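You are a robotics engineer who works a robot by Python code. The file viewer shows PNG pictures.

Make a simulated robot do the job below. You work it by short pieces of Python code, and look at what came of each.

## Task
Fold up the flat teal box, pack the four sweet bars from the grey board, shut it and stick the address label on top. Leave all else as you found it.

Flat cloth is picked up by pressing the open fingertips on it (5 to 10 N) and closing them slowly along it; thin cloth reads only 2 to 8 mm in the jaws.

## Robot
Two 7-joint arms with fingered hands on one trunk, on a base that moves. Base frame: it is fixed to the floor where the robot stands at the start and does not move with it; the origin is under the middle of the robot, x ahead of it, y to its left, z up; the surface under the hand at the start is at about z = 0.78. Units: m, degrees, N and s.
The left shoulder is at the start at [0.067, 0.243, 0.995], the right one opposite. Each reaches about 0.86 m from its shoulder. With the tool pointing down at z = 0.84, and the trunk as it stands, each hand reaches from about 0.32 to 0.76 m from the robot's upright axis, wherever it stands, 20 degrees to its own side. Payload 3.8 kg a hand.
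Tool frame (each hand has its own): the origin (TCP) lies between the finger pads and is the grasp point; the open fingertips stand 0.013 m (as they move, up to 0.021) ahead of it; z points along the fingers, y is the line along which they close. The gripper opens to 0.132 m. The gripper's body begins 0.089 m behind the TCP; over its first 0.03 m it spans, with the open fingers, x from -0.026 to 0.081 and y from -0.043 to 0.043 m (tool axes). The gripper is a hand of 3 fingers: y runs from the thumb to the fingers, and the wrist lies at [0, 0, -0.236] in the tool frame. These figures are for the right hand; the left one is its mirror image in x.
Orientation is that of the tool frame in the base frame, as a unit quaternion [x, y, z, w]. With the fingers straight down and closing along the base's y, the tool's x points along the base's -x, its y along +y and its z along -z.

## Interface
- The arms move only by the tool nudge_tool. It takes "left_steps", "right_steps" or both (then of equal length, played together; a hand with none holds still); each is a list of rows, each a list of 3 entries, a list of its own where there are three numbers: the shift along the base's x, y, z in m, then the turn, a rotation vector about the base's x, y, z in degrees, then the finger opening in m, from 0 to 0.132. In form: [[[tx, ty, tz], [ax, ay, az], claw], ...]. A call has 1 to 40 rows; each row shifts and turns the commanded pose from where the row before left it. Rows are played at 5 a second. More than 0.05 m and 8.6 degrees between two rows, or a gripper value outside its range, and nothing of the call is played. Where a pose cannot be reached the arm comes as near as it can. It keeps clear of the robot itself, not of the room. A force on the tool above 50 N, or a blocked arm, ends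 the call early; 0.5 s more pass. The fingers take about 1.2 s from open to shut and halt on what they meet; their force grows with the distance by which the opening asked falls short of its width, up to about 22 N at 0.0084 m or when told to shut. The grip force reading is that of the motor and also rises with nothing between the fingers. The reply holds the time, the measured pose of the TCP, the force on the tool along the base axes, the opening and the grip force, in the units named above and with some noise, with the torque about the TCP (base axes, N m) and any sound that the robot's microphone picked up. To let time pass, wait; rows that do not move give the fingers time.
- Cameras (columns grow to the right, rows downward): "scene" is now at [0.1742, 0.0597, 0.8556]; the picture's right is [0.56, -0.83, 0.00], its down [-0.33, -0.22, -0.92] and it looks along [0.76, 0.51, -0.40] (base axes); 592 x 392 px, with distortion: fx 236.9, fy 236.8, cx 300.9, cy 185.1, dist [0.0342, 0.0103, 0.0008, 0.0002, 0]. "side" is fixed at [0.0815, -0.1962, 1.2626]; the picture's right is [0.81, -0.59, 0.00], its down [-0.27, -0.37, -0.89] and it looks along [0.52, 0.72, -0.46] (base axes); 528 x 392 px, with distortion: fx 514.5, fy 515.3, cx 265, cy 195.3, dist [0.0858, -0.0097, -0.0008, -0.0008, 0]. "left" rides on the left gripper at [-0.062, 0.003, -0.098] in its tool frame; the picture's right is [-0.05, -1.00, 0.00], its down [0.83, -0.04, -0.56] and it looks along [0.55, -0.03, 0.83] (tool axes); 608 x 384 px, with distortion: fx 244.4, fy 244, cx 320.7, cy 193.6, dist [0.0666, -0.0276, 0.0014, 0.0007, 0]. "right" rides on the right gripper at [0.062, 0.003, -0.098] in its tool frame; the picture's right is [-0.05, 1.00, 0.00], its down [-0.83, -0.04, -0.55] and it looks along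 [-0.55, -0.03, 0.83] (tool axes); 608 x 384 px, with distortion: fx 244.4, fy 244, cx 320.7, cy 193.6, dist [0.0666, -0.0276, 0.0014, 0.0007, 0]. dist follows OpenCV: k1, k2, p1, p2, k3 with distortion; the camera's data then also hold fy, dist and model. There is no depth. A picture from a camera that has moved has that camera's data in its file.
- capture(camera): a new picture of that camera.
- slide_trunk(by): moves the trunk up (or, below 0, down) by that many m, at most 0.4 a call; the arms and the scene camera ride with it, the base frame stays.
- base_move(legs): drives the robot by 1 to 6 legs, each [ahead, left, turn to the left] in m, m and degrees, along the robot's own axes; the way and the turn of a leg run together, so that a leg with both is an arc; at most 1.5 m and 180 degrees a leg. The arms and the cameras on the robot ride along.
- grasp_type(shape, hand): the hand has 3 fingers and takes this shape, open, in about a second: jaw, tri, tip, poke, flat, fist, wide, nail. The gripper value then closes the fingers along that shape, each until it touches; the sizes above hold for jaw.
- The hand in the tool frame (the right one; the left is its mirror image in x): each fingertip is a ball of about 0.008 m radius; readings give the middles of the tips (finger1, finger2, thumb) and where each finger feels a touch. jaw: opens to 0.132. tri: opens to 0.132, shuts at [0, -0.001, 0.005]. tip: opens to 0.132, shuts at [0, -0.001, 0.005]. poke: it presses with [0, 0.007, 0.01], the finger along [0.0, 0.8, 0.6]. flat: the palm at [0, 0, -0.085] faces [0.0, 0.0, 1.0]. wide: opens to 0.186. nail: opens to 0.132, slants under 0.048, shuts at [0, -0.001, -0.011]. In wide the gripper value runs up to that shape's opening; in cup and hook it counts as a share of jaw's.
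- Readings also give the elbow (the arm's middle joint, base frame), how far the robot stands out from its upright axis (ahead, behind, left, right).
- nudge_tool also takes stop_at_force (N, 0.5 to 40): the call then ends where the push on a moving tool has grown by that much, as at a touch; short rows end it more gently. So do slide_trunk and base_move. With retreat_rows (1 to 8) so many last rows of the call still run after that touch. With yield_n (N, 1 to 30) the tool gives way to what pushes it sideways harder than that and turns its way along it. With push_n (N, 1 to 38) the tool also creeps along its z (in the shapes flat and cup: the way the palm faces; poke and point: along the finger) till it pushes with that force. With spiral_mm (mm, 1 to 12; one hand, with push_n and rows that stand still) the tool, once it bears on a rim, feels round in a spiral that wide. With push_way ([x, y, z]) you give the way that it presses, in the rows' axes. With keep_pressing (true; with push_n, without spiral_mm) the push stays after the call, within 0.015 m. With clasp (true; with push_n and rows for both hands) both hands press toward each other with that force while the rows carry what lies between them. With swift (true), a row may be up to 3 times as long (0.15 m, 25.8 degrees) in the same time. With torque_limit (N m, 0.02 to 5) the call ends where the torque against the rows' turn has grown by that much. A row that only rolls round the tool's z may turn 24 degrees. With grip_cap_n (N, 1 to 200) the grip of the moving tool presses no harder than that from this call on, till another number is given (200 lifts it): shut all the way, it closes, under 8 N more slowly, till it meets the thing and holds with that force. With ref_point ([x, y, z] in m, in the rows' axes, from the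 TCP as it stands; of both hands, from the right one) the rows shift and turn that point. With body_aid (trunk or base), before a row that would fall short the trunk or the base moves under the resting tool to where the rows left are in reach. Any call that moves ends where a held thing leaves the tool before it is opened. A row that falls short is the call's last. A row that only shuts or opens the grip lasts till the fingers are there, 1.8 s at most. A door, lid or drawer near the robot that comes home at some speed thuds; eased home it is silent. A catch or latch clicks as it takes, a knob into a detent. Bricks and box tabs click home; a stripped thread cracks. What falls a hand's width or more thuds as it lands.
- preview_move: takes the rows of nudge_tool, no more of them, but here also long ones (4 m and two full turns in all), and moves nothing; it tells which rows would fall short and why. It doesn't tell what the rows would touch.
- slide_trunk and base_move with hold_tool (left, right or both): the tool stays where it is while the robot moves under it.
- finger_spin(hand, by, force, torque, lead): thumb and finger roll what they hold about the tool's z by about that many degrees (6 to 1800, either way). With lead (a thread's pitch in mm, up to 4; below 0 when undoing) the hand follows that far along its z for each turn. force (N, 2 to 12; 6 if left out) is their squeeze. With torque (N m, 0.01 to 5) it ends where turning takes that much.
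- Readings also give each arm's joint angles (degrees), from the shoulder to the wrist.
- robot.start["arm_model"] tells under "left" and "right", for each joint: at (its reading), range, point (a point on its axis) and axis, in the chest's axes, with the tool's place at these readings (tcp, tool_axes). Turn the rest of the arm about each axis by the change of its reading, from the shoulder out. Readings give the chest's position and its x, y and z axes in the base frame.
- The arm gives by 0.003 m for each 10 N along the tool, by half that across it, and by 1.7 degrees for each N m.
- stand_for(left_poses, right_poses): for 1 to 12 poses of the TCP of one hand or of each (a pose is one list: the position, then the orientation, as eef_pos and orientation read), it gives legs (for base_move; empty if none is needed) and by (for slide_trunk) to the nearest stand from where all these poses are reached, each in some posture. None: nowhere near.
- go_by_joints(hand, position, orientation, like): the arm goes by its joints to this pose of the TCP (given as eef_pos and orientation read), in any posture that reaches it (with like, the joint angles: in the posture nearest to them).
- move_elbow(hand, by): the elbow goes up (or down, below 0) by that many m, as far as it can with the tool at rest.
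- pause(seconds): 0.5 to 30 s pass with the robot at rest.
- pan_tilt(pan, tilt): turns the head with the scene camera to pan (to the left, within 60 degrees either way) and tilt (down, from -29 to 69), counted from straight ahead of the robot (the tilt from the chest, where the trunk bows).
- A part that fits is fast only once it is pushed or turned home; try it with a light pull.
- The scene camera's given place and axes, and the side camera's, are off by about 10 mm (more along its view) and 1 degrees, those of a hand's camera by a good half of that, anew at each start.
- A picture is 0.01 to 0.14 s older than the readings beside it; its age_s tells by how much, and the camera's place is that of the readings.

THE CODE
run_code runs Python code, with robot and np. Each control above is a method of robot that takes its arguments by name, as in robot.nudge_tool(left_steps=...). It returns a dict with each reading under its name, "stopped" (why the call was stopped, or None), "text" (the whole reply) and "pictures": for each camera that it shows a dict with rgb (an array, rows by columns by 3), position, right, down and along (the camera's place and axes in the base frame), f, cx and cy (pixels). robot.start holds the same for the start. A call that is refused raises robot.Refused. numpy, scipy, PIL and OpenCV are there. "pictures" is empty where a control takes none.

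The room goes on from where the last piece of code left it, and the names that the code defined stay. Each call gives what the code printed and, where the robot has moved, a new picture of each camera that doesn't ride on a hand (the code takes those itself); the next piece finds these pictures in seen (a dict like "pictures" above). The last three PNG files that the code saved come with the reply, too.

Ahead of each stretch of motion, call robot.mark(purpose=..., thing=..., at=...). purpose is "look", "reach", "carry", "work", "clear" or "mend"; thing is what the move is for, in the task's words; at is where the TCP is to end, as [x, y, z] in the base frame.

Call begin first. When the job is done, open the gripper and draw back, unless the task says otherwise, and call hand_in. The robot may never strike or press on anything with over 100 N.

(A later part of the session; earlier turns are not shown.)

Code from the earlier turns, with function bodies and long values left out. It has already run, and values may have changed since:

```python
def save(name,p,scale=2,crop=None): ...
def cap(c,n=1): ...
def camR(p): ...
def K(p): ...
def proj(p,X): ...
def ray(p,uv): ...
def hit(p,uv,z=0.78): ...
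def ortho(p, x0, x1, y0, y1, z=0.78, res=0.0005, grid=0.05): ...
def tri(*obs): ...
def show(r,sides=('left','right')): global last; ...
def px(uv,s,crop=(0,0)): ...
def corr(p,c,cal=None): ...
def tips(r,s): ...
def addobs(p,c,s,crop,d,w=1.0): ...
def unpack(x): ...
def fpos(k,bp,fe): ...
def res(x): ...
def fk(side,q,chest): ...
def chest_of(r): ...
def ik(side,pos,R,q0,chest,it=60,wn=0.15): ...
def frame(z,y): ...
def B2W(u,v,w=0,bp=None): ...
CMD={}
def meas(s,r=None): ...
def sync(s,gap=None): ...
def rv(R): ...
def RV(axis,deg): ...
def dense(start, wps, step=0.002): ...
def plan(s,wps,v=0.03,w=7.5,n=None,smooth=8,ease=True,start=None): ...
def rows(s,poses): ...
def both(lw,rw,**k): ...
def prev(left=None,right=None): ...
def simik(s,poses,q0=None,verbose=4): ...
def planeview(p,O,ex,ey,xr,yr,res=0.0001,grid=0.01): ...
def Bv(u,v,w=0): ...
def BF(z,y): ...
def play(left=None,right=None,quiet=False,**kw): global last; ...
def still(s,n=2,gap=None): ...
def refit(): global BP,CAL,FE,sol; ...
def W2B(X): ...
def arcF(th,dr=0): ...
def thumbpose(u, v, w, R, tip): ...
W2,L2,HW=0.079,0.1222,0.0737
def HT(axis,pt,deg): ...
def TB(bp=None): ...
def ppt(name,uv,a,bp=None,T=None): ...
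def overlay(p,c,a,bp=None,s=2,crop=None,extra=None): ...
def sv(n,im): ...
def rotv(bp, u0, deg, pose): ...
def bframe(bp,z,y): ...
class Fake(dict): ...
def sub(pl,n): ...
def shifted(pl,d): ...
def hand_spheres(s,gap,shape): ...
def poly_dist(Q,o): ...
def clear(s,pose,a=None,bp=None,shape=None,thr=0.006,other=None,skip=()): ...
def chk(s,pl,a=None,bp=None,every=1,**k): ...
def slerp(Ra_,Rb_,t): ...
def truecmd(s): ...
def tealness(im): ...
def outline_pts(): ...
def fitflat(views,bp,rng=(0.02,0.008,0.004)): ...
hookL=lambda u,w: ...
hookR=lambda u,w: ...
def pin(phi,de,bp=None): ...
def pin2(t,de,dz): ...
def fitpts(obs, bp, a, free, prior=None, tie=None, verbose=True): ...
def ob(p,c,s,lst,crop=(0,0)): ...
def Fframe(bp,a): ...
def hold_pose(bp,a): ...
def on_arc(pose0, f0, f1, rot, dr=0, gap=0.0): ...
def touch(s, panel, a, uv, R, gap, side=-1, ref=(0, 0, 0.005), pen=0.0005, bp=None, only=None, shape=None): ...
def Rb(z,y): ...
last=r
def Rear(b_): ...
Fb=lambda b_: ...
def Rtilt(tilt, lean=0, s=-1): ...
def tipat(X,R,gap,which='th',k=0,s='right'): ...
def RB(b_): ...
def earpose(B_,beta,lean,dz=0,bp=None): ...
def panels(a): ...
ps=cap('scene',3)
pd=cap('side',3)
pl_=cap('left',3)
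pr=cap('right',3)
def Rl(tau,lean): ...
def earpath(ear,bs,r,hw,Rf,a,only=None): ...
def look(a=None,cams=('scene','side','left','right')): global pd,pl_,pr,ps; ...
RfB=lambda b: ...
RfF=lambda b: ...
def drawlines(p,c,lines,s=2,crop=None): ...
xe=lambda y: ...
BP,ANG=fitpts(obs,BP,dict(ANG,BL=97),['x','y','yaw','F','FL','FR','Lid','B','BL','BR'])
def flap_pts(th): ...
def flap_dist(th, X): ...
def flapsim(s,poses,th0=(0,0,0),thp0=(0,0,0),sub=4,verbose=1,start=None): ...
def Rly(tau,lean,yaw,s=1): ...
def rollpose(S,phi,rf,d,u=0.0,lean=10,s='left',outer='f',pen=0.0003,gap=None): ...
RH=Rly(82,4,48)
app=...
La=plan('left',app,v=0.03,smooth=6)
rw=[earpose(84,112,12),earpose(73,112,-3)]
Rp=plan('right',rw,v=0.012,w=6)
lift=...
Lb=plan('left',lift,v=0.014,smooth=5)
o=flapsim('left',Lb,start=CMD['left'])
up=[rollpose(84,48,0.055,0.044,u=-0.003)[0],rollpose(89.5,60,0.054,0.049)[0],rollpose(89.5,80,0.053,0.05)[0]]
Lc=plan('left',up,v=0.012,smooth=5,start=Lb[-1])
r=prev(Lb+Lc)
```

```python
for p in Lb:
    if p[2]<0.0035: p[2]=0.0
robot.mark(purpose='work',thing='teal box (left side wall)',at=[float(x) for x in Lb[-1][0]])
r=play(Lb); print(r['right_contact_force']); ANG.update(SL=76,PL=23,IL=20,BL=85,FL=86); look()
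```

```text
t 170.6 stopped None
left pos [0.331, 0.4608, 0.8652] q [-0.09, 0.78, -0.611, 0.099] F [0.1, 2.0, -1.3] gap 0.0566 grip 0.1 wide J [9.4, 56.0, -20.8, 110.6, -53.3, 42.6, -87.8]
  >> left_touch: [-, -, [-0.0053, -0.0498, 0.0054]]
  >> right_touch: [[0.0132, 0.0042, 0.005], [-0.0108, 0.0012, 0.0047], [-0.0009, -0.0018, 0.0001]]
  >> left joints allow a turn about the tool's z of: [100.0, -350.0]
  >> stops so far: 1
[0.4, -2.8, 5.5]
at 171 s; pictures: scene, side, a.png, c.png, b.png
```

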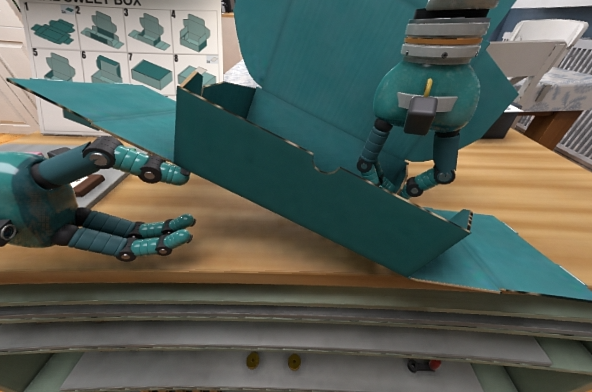

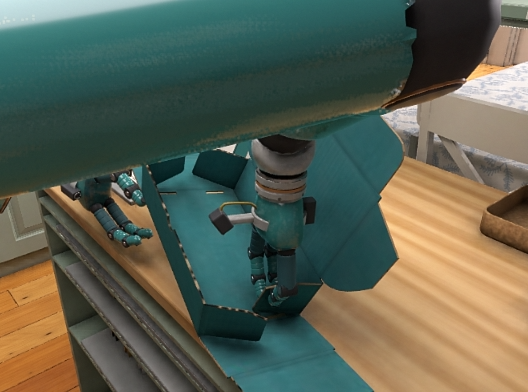

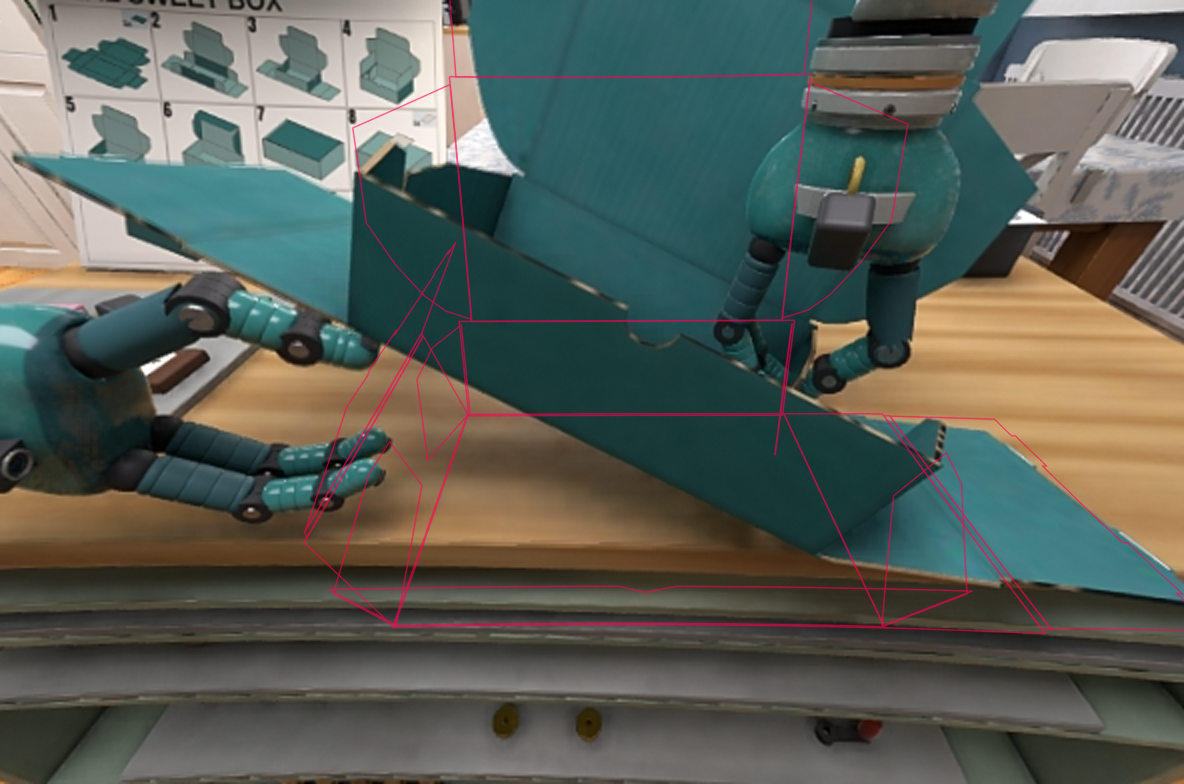

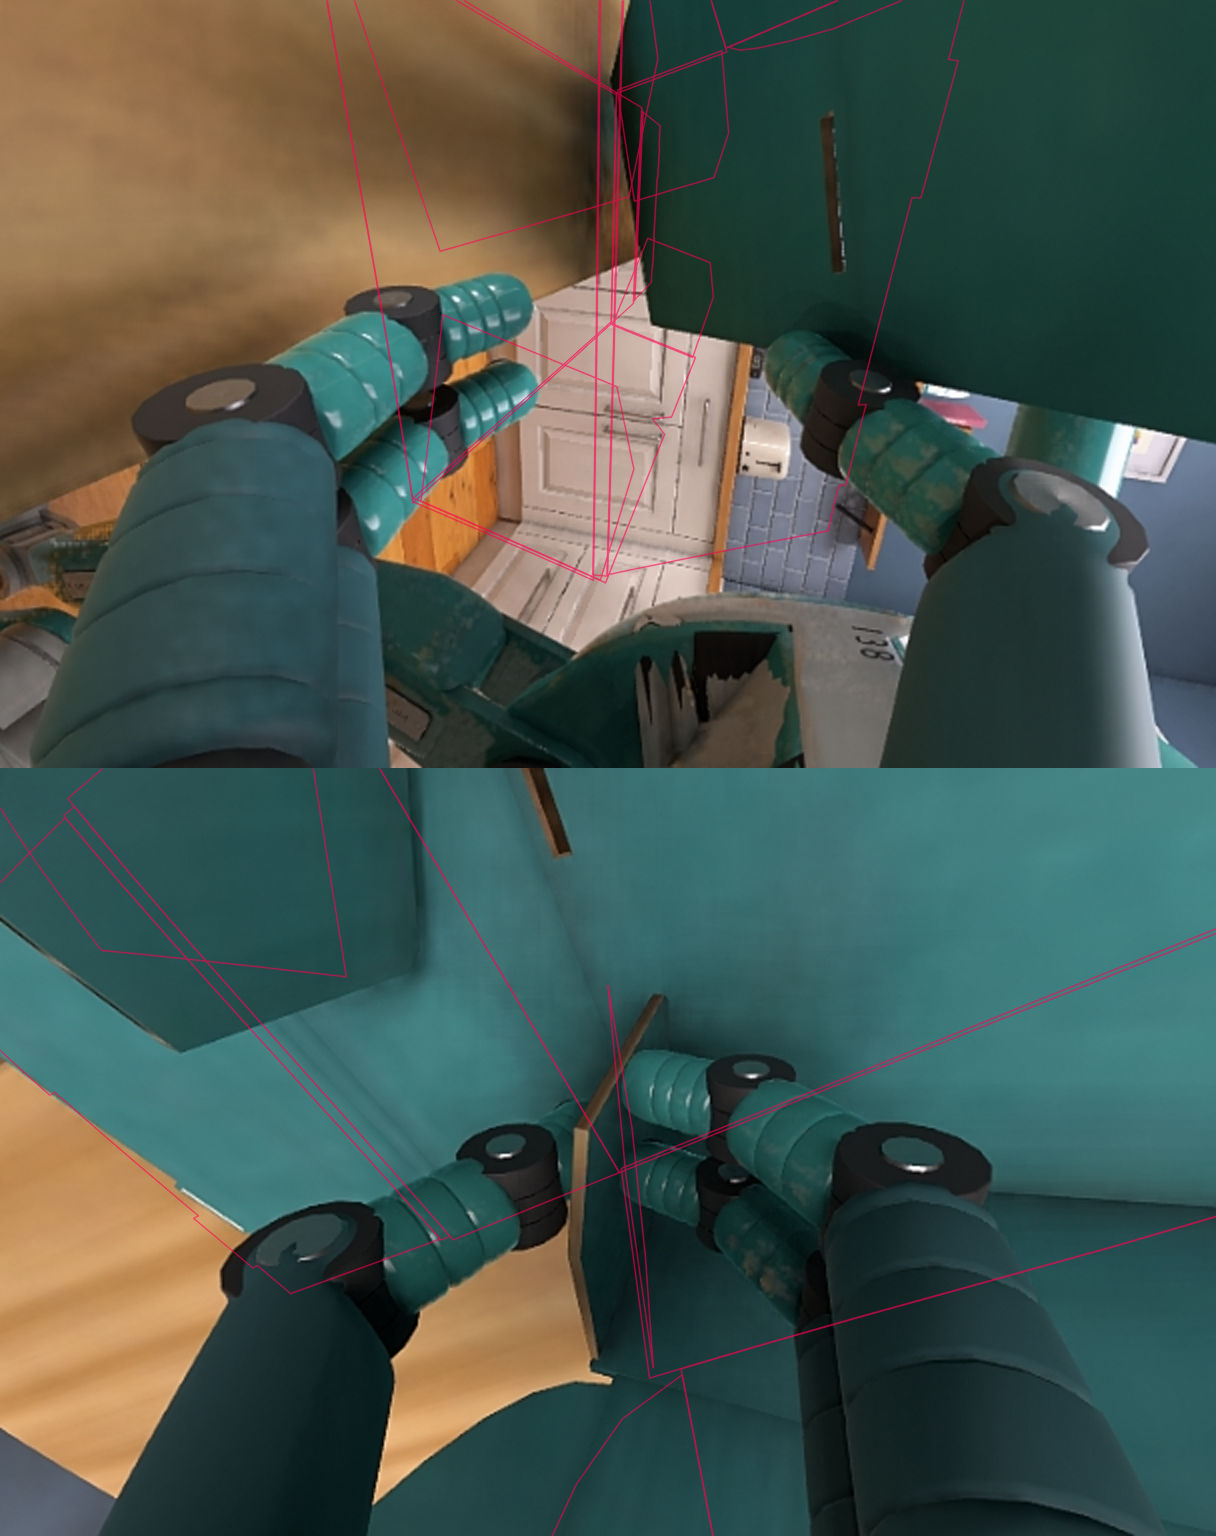

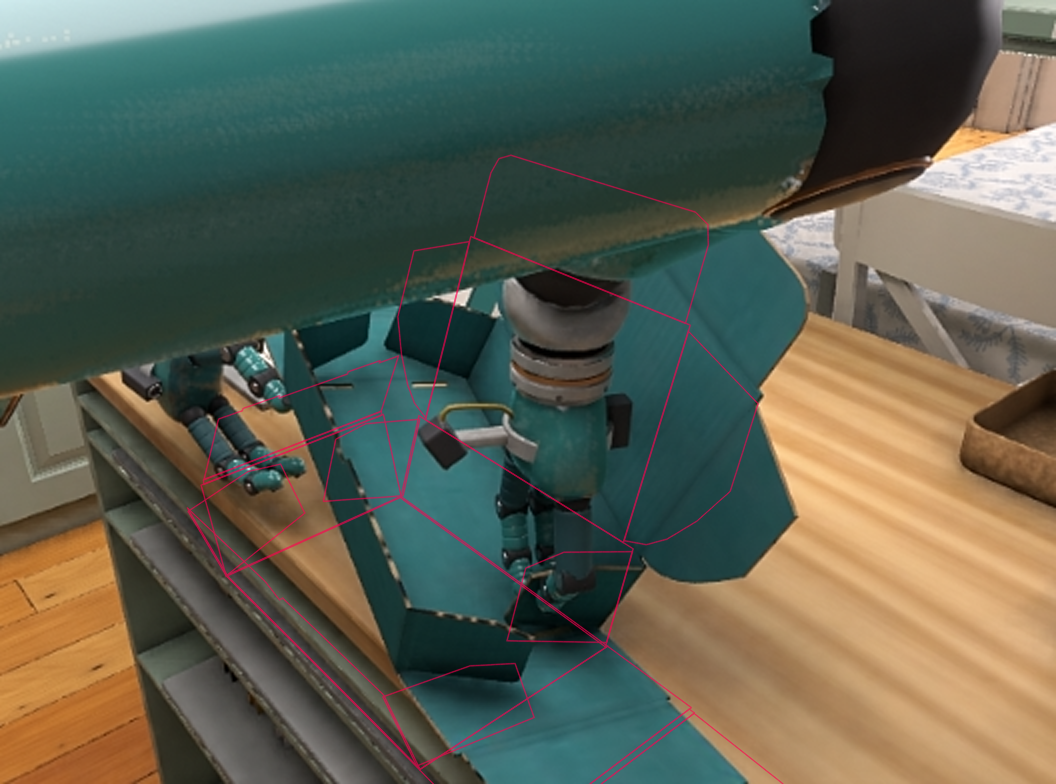

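```python
save('a.png',ps,4,(0,50,296,280)); save('b.png',ps,4,(296,80,592,310)); save('c.png',pd,4,(80,100,420,392))
print(last['text'])
```

```text
time: 170.6
left_eef_pos: [0.331, 0.4608, 0.8652]
left_orientation: [-0.09, 0.78, -0.611, 0.099]
left_contact_force: [0.1, 2.0, -1.3]
left_ft_torque: [-0.06, -0.02, 0.02]
left_finger_gap: 0.0566
left_grasp_force: 0.1
left_shape: wide
left_fingertips: [[-0.0125, 0.0319, 0.0053], [0.0122, 0.0331, 0.0051], [-0.0007, -0.0415, 0.0028]]
left_touch: [-, -, [-0.0053, -0.0498, 0.0054]]
left_joint angles: [9.4, 56.0, -20.8, 110.6, -53.3, 42.6, -87.8]
left_elbow: [0.006, 0.8174, 0.9731]
right_eef_pos: [0.4035, 0.2241, 0.8392]
right_orientation: [0.147, 0.989, 0.005, -0.027]
right_contact_force: [0.4, -2.8, 5.5]
right_ft_torque: [0.12, -0.01, -0.12]
right_finger_gap: 0.0085
right_grasp_force: 22.2
right_shape: jaw
right_fingertips: [[0.0123, 0.0099, 0.003], [-0.012, 0.0072, 0.0031], [0.0002, -0.0076, 0.0027]]
right_touch: [[0.0132, 0.0042, 0.005], [-0.0108, 0.0012, 0.0047], [-0.0009, -0.0018, 0.0001]]
right_joint angles: [104.3, 44.1, -105.6, 97.0, 100.3, -59.6, -4.0]
right_elbow: [0.305, -0.0131, 1.2217]
left joints allow a turn about the tool's z of: [100.0, -350.0]
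trunk travel left (down, up): [-0.464, 0.018]
robot x, y, heading: [-0.0456, 0.3154, 0.4]
stands out: [0.51, 0.28, 0.582, 0.405]
chest position: [-0.0488, 0.3141, 1.1678]
chest axes: [[0.9792, 0.002, -0.2029], [-0.002, 1.0, 0.0], [0.2029, 0.0004, 0.9792]]
head pan, tilt: [4.9, 37.9]
stops so far: 1
at 171 s; pictures: a.png, b.png, c.png
```

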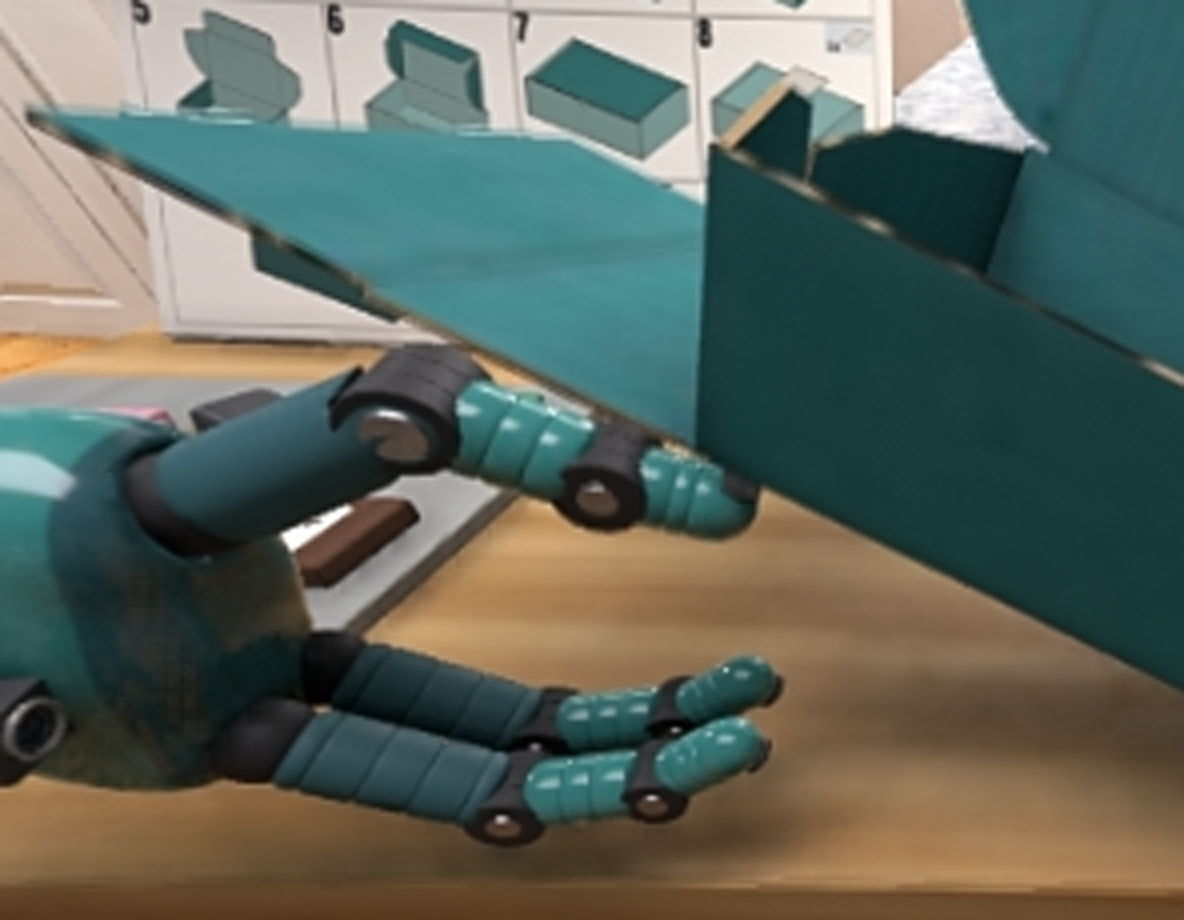

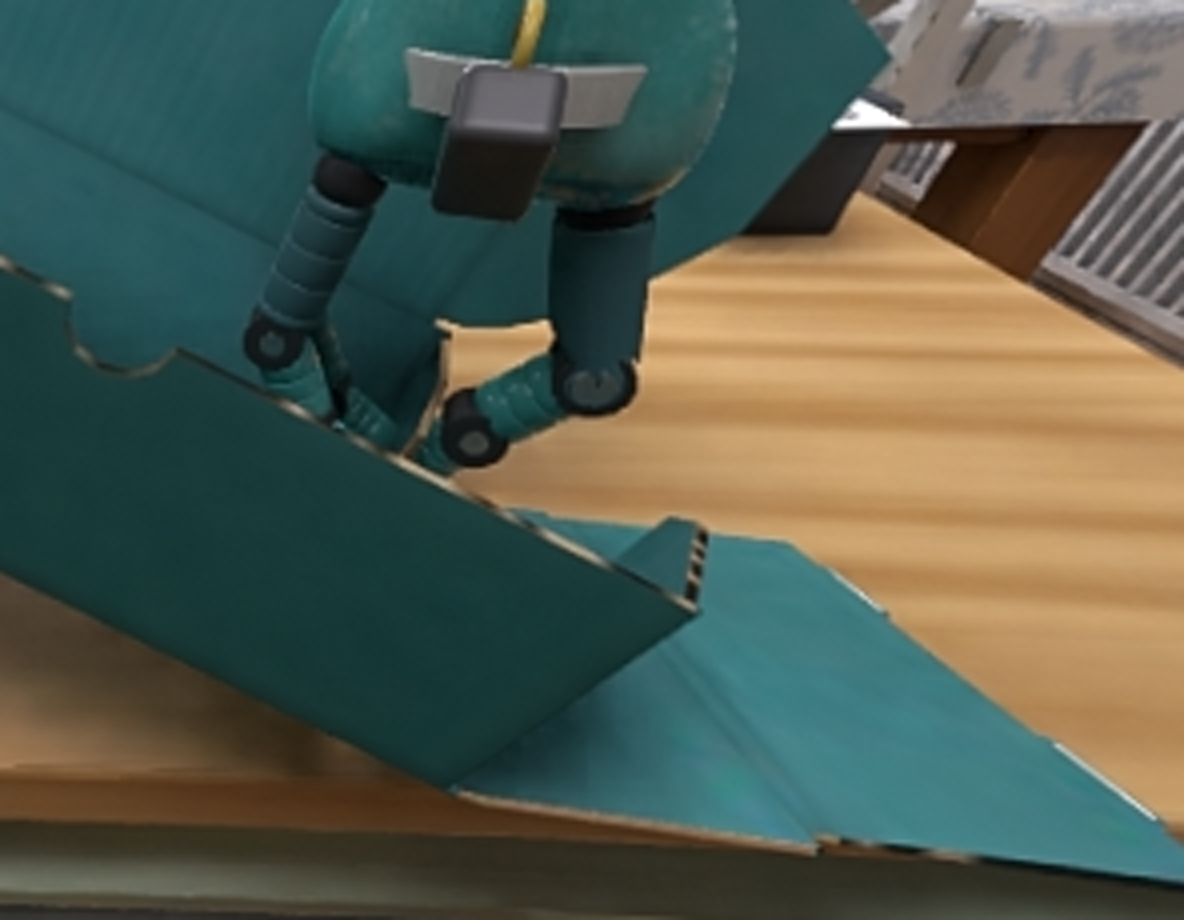

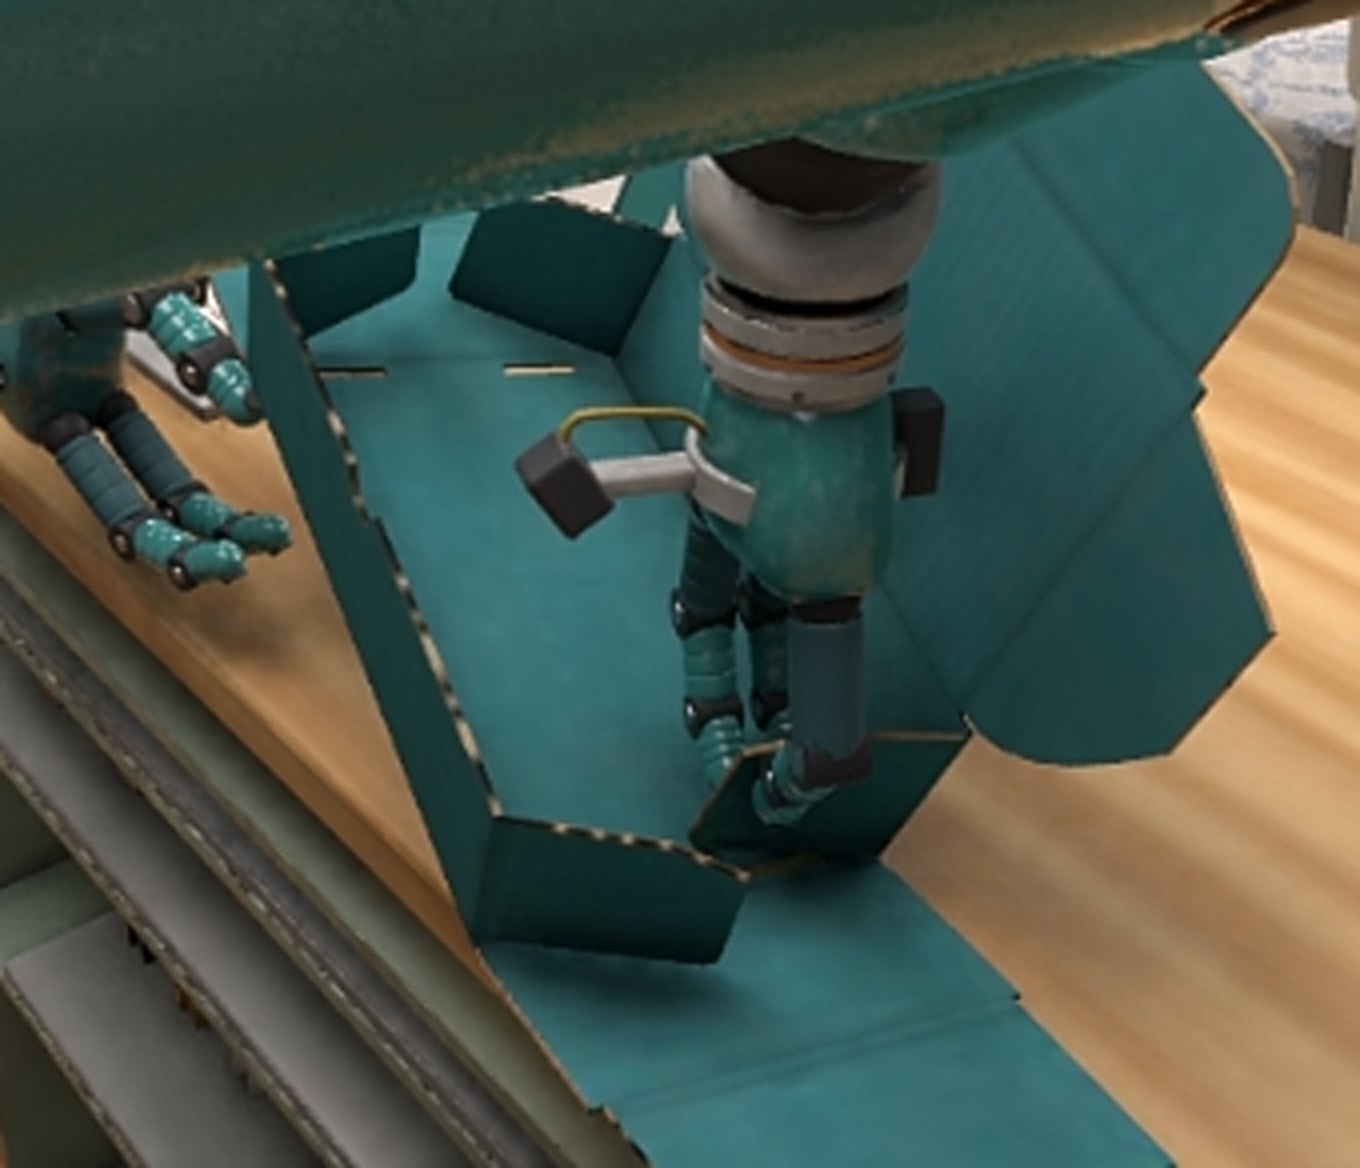

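```python
obs=ob(ps,'scene',4,[('IL',(-.0735,.2744),(26,113)),('IL',(.0735,.2744),(565,140)),('F',(-.1527,.121),(712,148)),('bot',(-W2,L2),(696,452)),('B',(.1535,.121),(1022,153))],(0,50))
obs+=ob(ps,'scene',4,[('bot',(-W2,-L2),(453,789)),('F',(-.1527,-.121),(697,610)),('SR',(-W2,-.1965),(816,852)),('IR',(.0735,-.2744),(791,543)),('DR',(.2782,-.1762),(892,58)),('B',(.1535,-.121),(443,332))],(296,80))
obs+=ob(pd,'side',4,[('bot',(W2,-L2),(884,860)),('bot',(-W2,-L2),(478,945)),('F',(-.1527,-.121),(497,817)),('B',(.1535,-.121),(970,735)),('DR',(.2782,-.1762),(1275,635)),('SR',(W2,-.1965),(1018,997)),('SR',(-W2,-.1965),(590,1112)),('bot',(W2,L2),(614,355)),('B',(.1535,.121),(670,238)),('FR',(-.1347,-.1953),(748,880)),('BL',(.0815,.1953),(450,295)),('BR',(.0815,-.1953),(690,838))],(80,100))
obs+=ob(pr,'right',2,[('BR',(.0815,-.1953),(662,995-768)),('BR',(.1347,-.1953),(581,1130-768)),('FR',(-.1347,-.1953),(181,1051-768)),('FR',(-.0815,-.1953),(415,968-768))])
bpT,aT=fitpts(obs,[0.38,0.33,0.83,-0.05],dict(ANG,SL=0,PL=0,IL=0,BL=58,FL=70,roll=25,SR=25),['x','y','z','yaw','roll','pitch','F','FR','Lid','B','BL','BR','SL','SR'])
sv('a.png',overlay(ps,'scene',aT,bpT,s=2)); sv('b.png',overlay(pd,'side',aT,bpT,s=2)); sv('c.png',np.vstack([overlay(pl_,'left',aT,bpT,s=2),overlay(pr,'right',aT,bpT,s=2)]))
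for uv in ((-W2,-L2),(W2,-L2),(W2,L2),(-W2,L2)): print(ppt('bot',uv,aT,bpT))
print(ppt('IL',(-.0735,.2744),aT,bpT),ppt('IL',(.0735,.2744),aT,bpT),tips(last,'left'))
```

```text
bp [ 0.3868  0.3355  0.8292 -0.0618] yaw -3.54 {'F': 76.2, 'B': 92.2, 'Lid': -1.8, 'FR': 63.5, 'FL': 70.0, 'BR': 104.2, 'BL': 55.8, 'SR': 22.7, 'SL': 1.0, 'pitch': 14.1, 'roll': 23.0}
 resid [0.5 1.9 1.6 0.7 2.1 0.7 0.3 2.1 0.9 0.3 3.5 1.1 1.  1.8 0.6 0.7 0.8 1.1 1.1 2.1 0.2 1.7 2.6 3.6 1.  1.9 3.1]
[0.2947 0.2285 0.8214]
[0.4476 0.2191 0.7829]
[0.4847 0.4422 0.8755]
[0.3318 0.4516 0.914 ]
[0.3608 0.5892 0.9726] [0.503  0.5804 0.9368] [[0.3438 0.4667 0.8335]
 [0.3199 0.4607 0.8313]
 [0.3332 0.4485 0.9049]]
at 171 s; pictures: a.png, b.png, c.png
```

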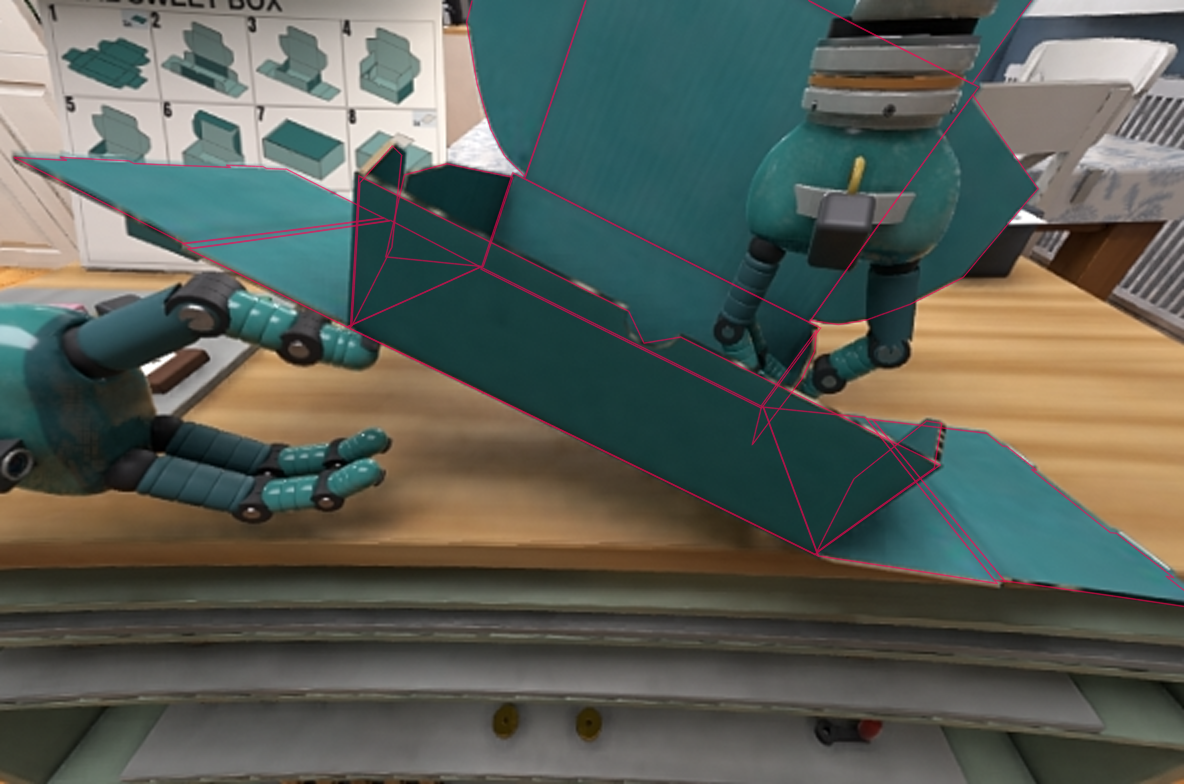

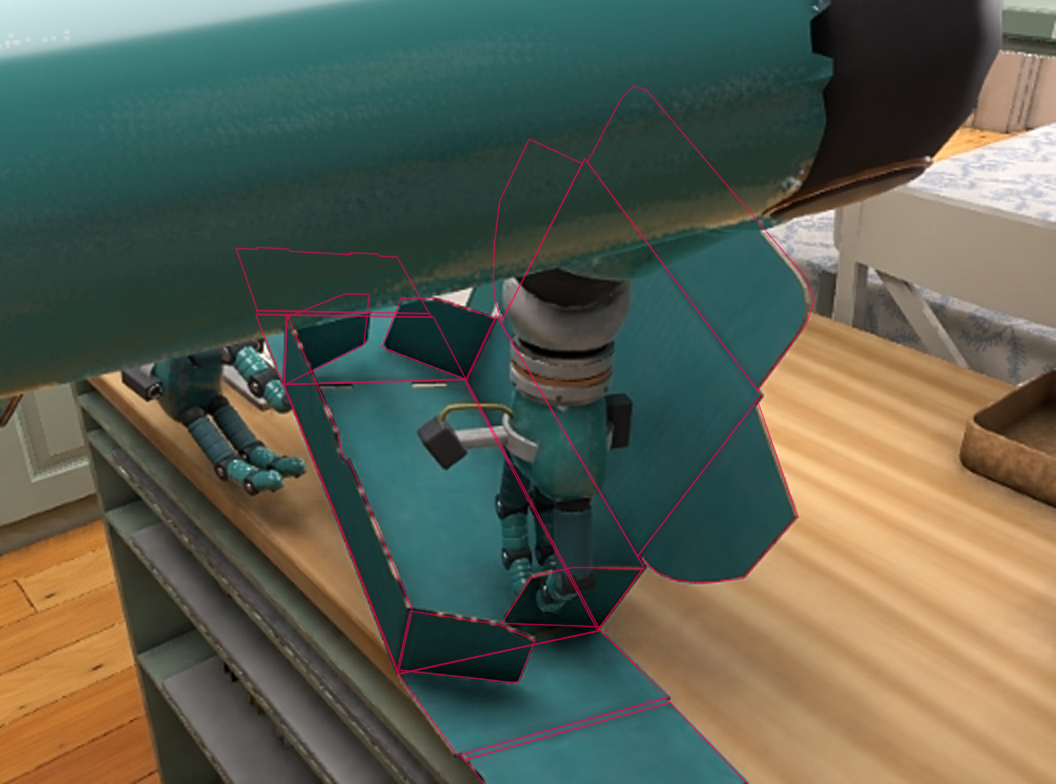

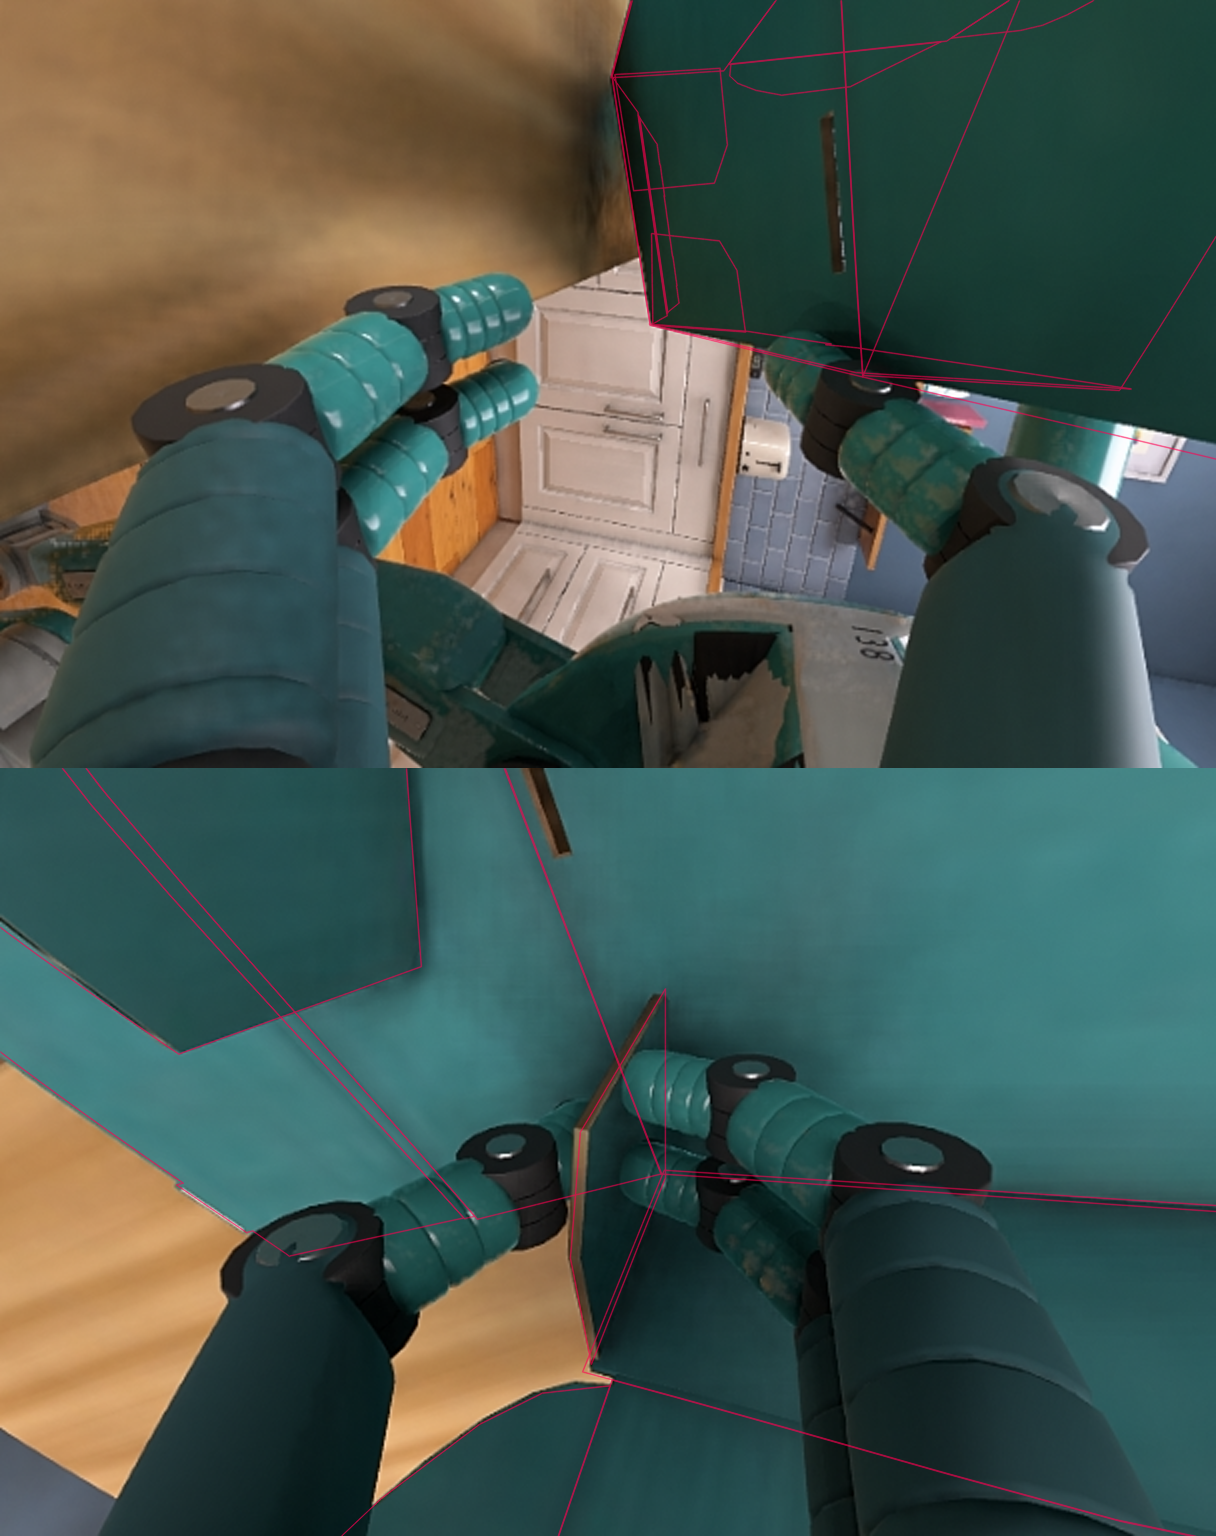

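```python
p0,R0_,g0=CMD['left']
Lp=[[p0+np.array([0,0.002,-0.002])*k,R0_,g] for k,g in zip((1,2.5,4,5.5,6.5),(0.042,0.032,0.021,0.01,0.0))]
robot.mark(purpose='mend',thing='teal box',at=[float(x) for x in Lp[-1][0]])
r=play(Lp); print(r['right_contact_force'],r['right_ft_torque'],tips(r,'left'))
ps=cap('scene',3); pd=cap('side',3); pl_=cap('left',3); pr=cap('right',3)
save('a.png',ps,2); save('b.png',pd,3,(80,100,420,392)); save('c.png',np.vstack([pl_['rgb'],pr['rgb']]),2)
```

```text
t 172.2 stopped None
left pos [0.3303, 0.4734, 0.8506] q [-0.091, 0.78, -0.61, 0.1] F [-0.2, 1.2, -1.4] gap 0.0019 grip 0.0 wide J [8.4, 55.0, -19.8, 107.7, -52.1, 45.1, -90.9]
  >> left_touch: [-, -, [-0.0066, -0.0175, 0.0042]]
  >> right_touch: [[0.0119, 0.002, 0.0047], [-0.0118, 0.0034, 0.0046], [0.0003, -0.0013, 0.0]]
  >> left joints allow a turn about the tool's z of: [90.0, -350.0]
  >> stops so far: 1
[0.7, -0.7, 3.0] [0.04, -0.09, 0.01] [[0.3433 0.4741 0.8397]
 [0.3212 0.4672 0.8405]
 [0.3313 0.4677 0.8587]]
at 172 s; pictures: scene, side, a.png, b.png, c.png
```

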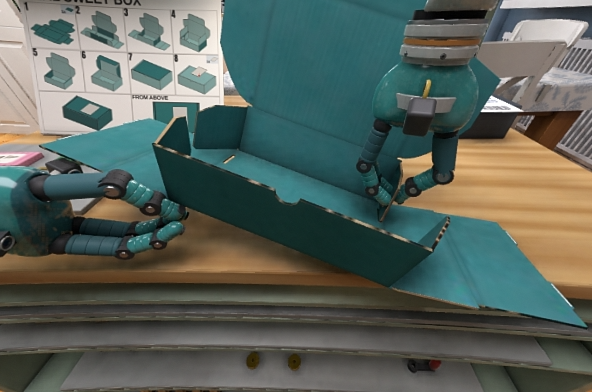

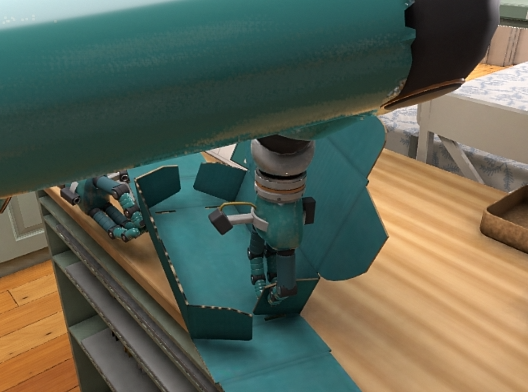

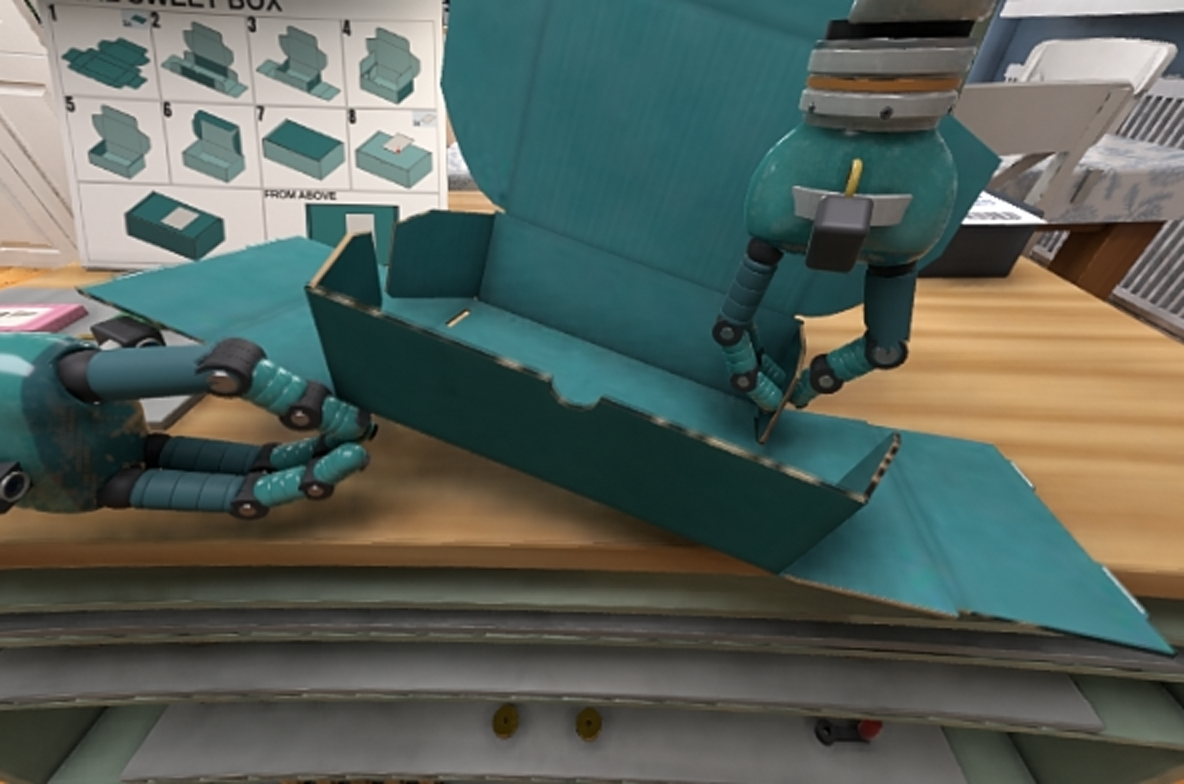

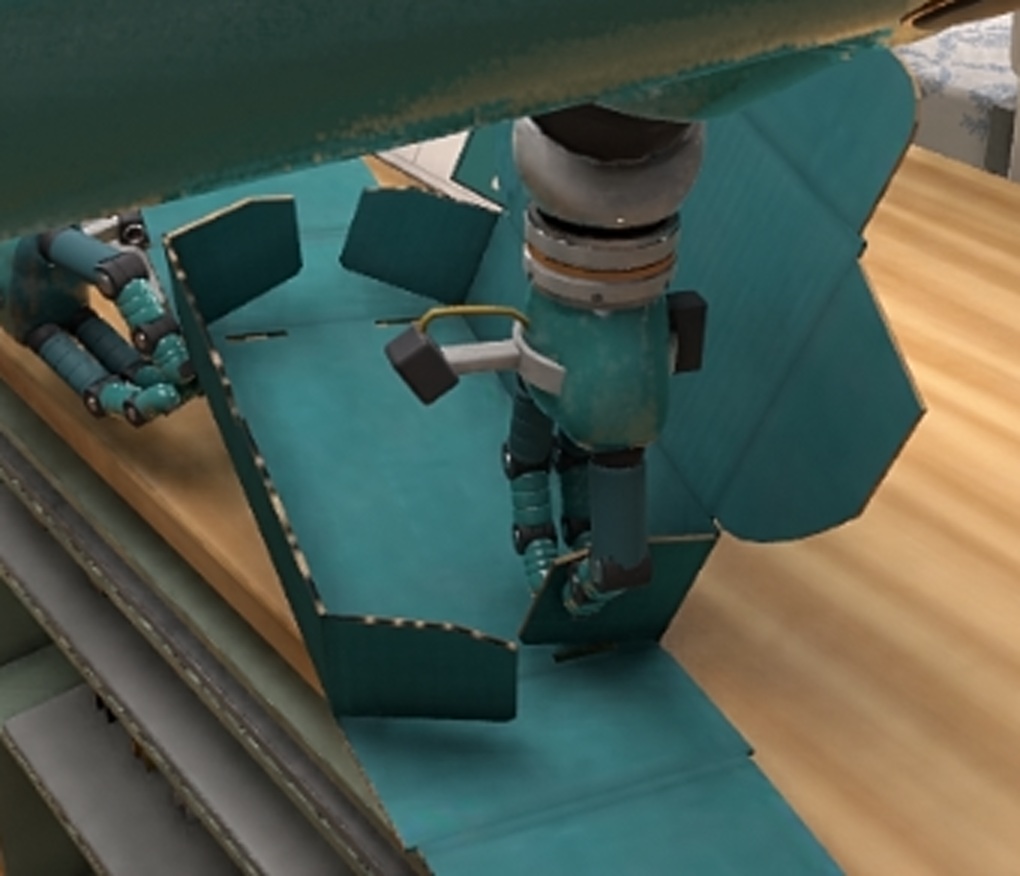

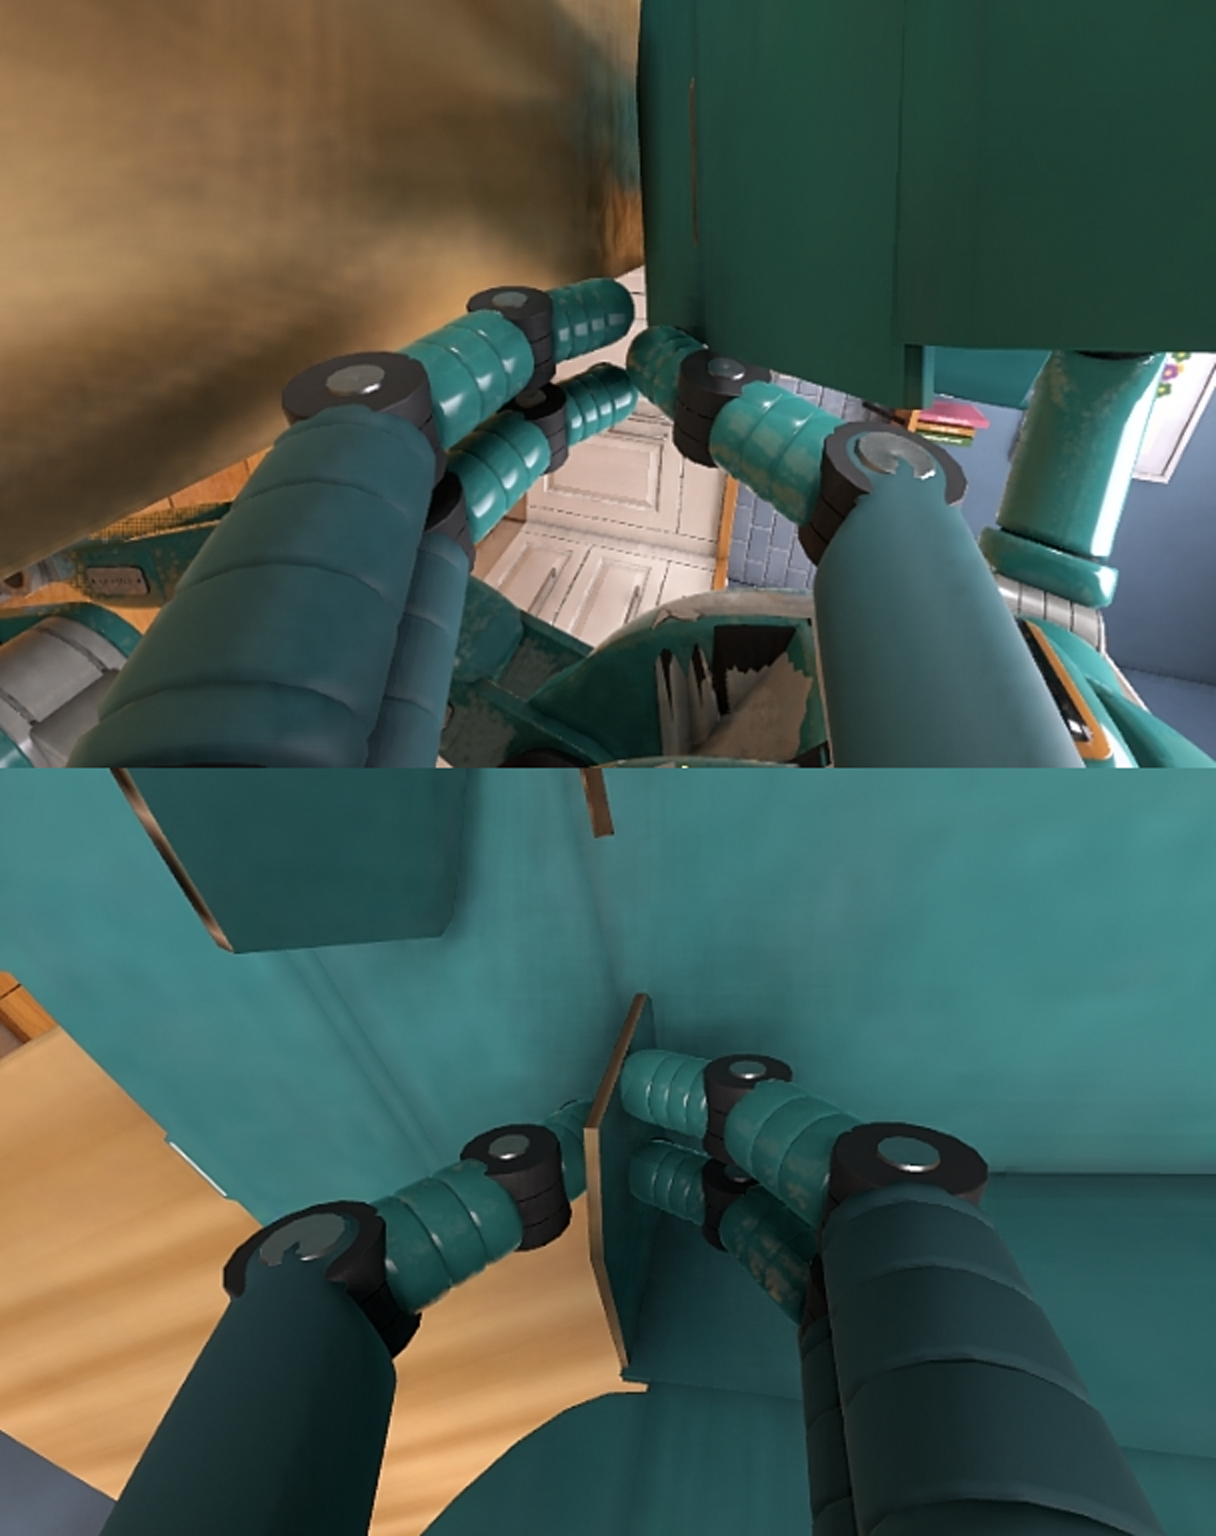

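```python
obs=ob(ps,'scene',2,[('IL',(-.0735,.2744),(77,290)),('IL',(.0735,.2744),(303,238)),('F',(-.1527,.121),(306,289)),('B',(.1535,.121),(497,213)),('bot',(W2,L2),(478,299)),('bot',(-W2,-L2),(781,574)),('F',(-.1527,-.121),(866,502)),('SR',(-W2,-.1965),(957,615)),('IR',(.0735,-.2744),(995,445)),('IR',(-.0735,-.2744),(1177,655)),('DR',(.2782,-.1762),(1001,157)),('BL',(.0815,.1953),(386,296))])
obs+=ob(pd,'side',3,[('bot',(W2,-L2),(662,643)),('bot',(-W2,-L2),(338,716)),('F',(-.1527,-.121),(322,614)),('B',(.1535,-.121),(718,536)),('DR',(.2782,-.1762),(926,411)),('SR',(W2,-.1965),(753,752)),('B',(.1535,.121),(502,212)),('FR',(-.1347,-.1953),(517,647)),('BL',(.0815,.1953),(341,262)),('BR',(.0815,-.1953),(520,642)),('F',(-.1527,.121),(166,241))],(80,100))
obs+=ob(pr,'right',2,[('BR',(.0815,-.1953),(641,994-768)),('BR',(.1347,-.1953),(592,1130-768)),('FR',(-.1347,-.1953),(231,952-768)),('FR',(-.0815,-.1953),(445,936-768))])
bpT,aT=fitpts(obs,bpT,aT,['x','y','z','yaw','roll','pitch','F','FR','Lid','B','BL','BR','SL','SR'])
sv('a.png',overlay(ps,'scene',aT,bpT,s=2)); sv('c.png',np.vstack([overlay(pl_,'left',aT,bpT,s=2),overlay(pr,'right',aT,bpT,s=2)]))
for uv in ((-W2,-L2),(W2,-L2),(W2,L2),(-W2,L2)): print(ppt('bot',uv,aT,bpT))
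print(ppt('IL',(-.0735,.2744),aT,bpT),ppt('IL',(.0735,.2744),aT,bpT))
print(clear('left',CMD['left'],aT,bpT,thr=0.02))
```

```text
bp [ 0.3913  0.3477  0.8117 -0.1513] yaw -8.67 {'F': 75.7, 'B': 84.0, 'Lid': -1.9, 'FR': 63.8, 'FL': 70.0, 'BR': 97.9, 'BL': 51.9, 'SR': 15.1, 'SL': 1.2, 'pitch': 8.4, 'roll': 14.2}
 resid [3.2 1.1 1.6 0.8 1.2 0.7 0.6 1.  0.5 0.9 1.9 1.5 1.5 2.3 1.1 0.7 0.5 1.2 1.2 0.6 0.1 2.2 1.6 3.2 1.6 2.3 1.6]
[0.293  0.2429 0.805 ]
[0.4476 0.2193 0.782 ]
[0.4919 0.4522 0.8414]
[0.3374 0.4758 0.8644]
[0.3707 0.6191 0.9036] [0.5145 0.5972 0.8822]
['bot:thtip0 -6', 'F:thtip0 -6', 'FL:thtip -3', 'SL:thtip -3', 'PL:cam 19', 'IL:cam -6']
at 172 s; pictures: a.png, c.png
```

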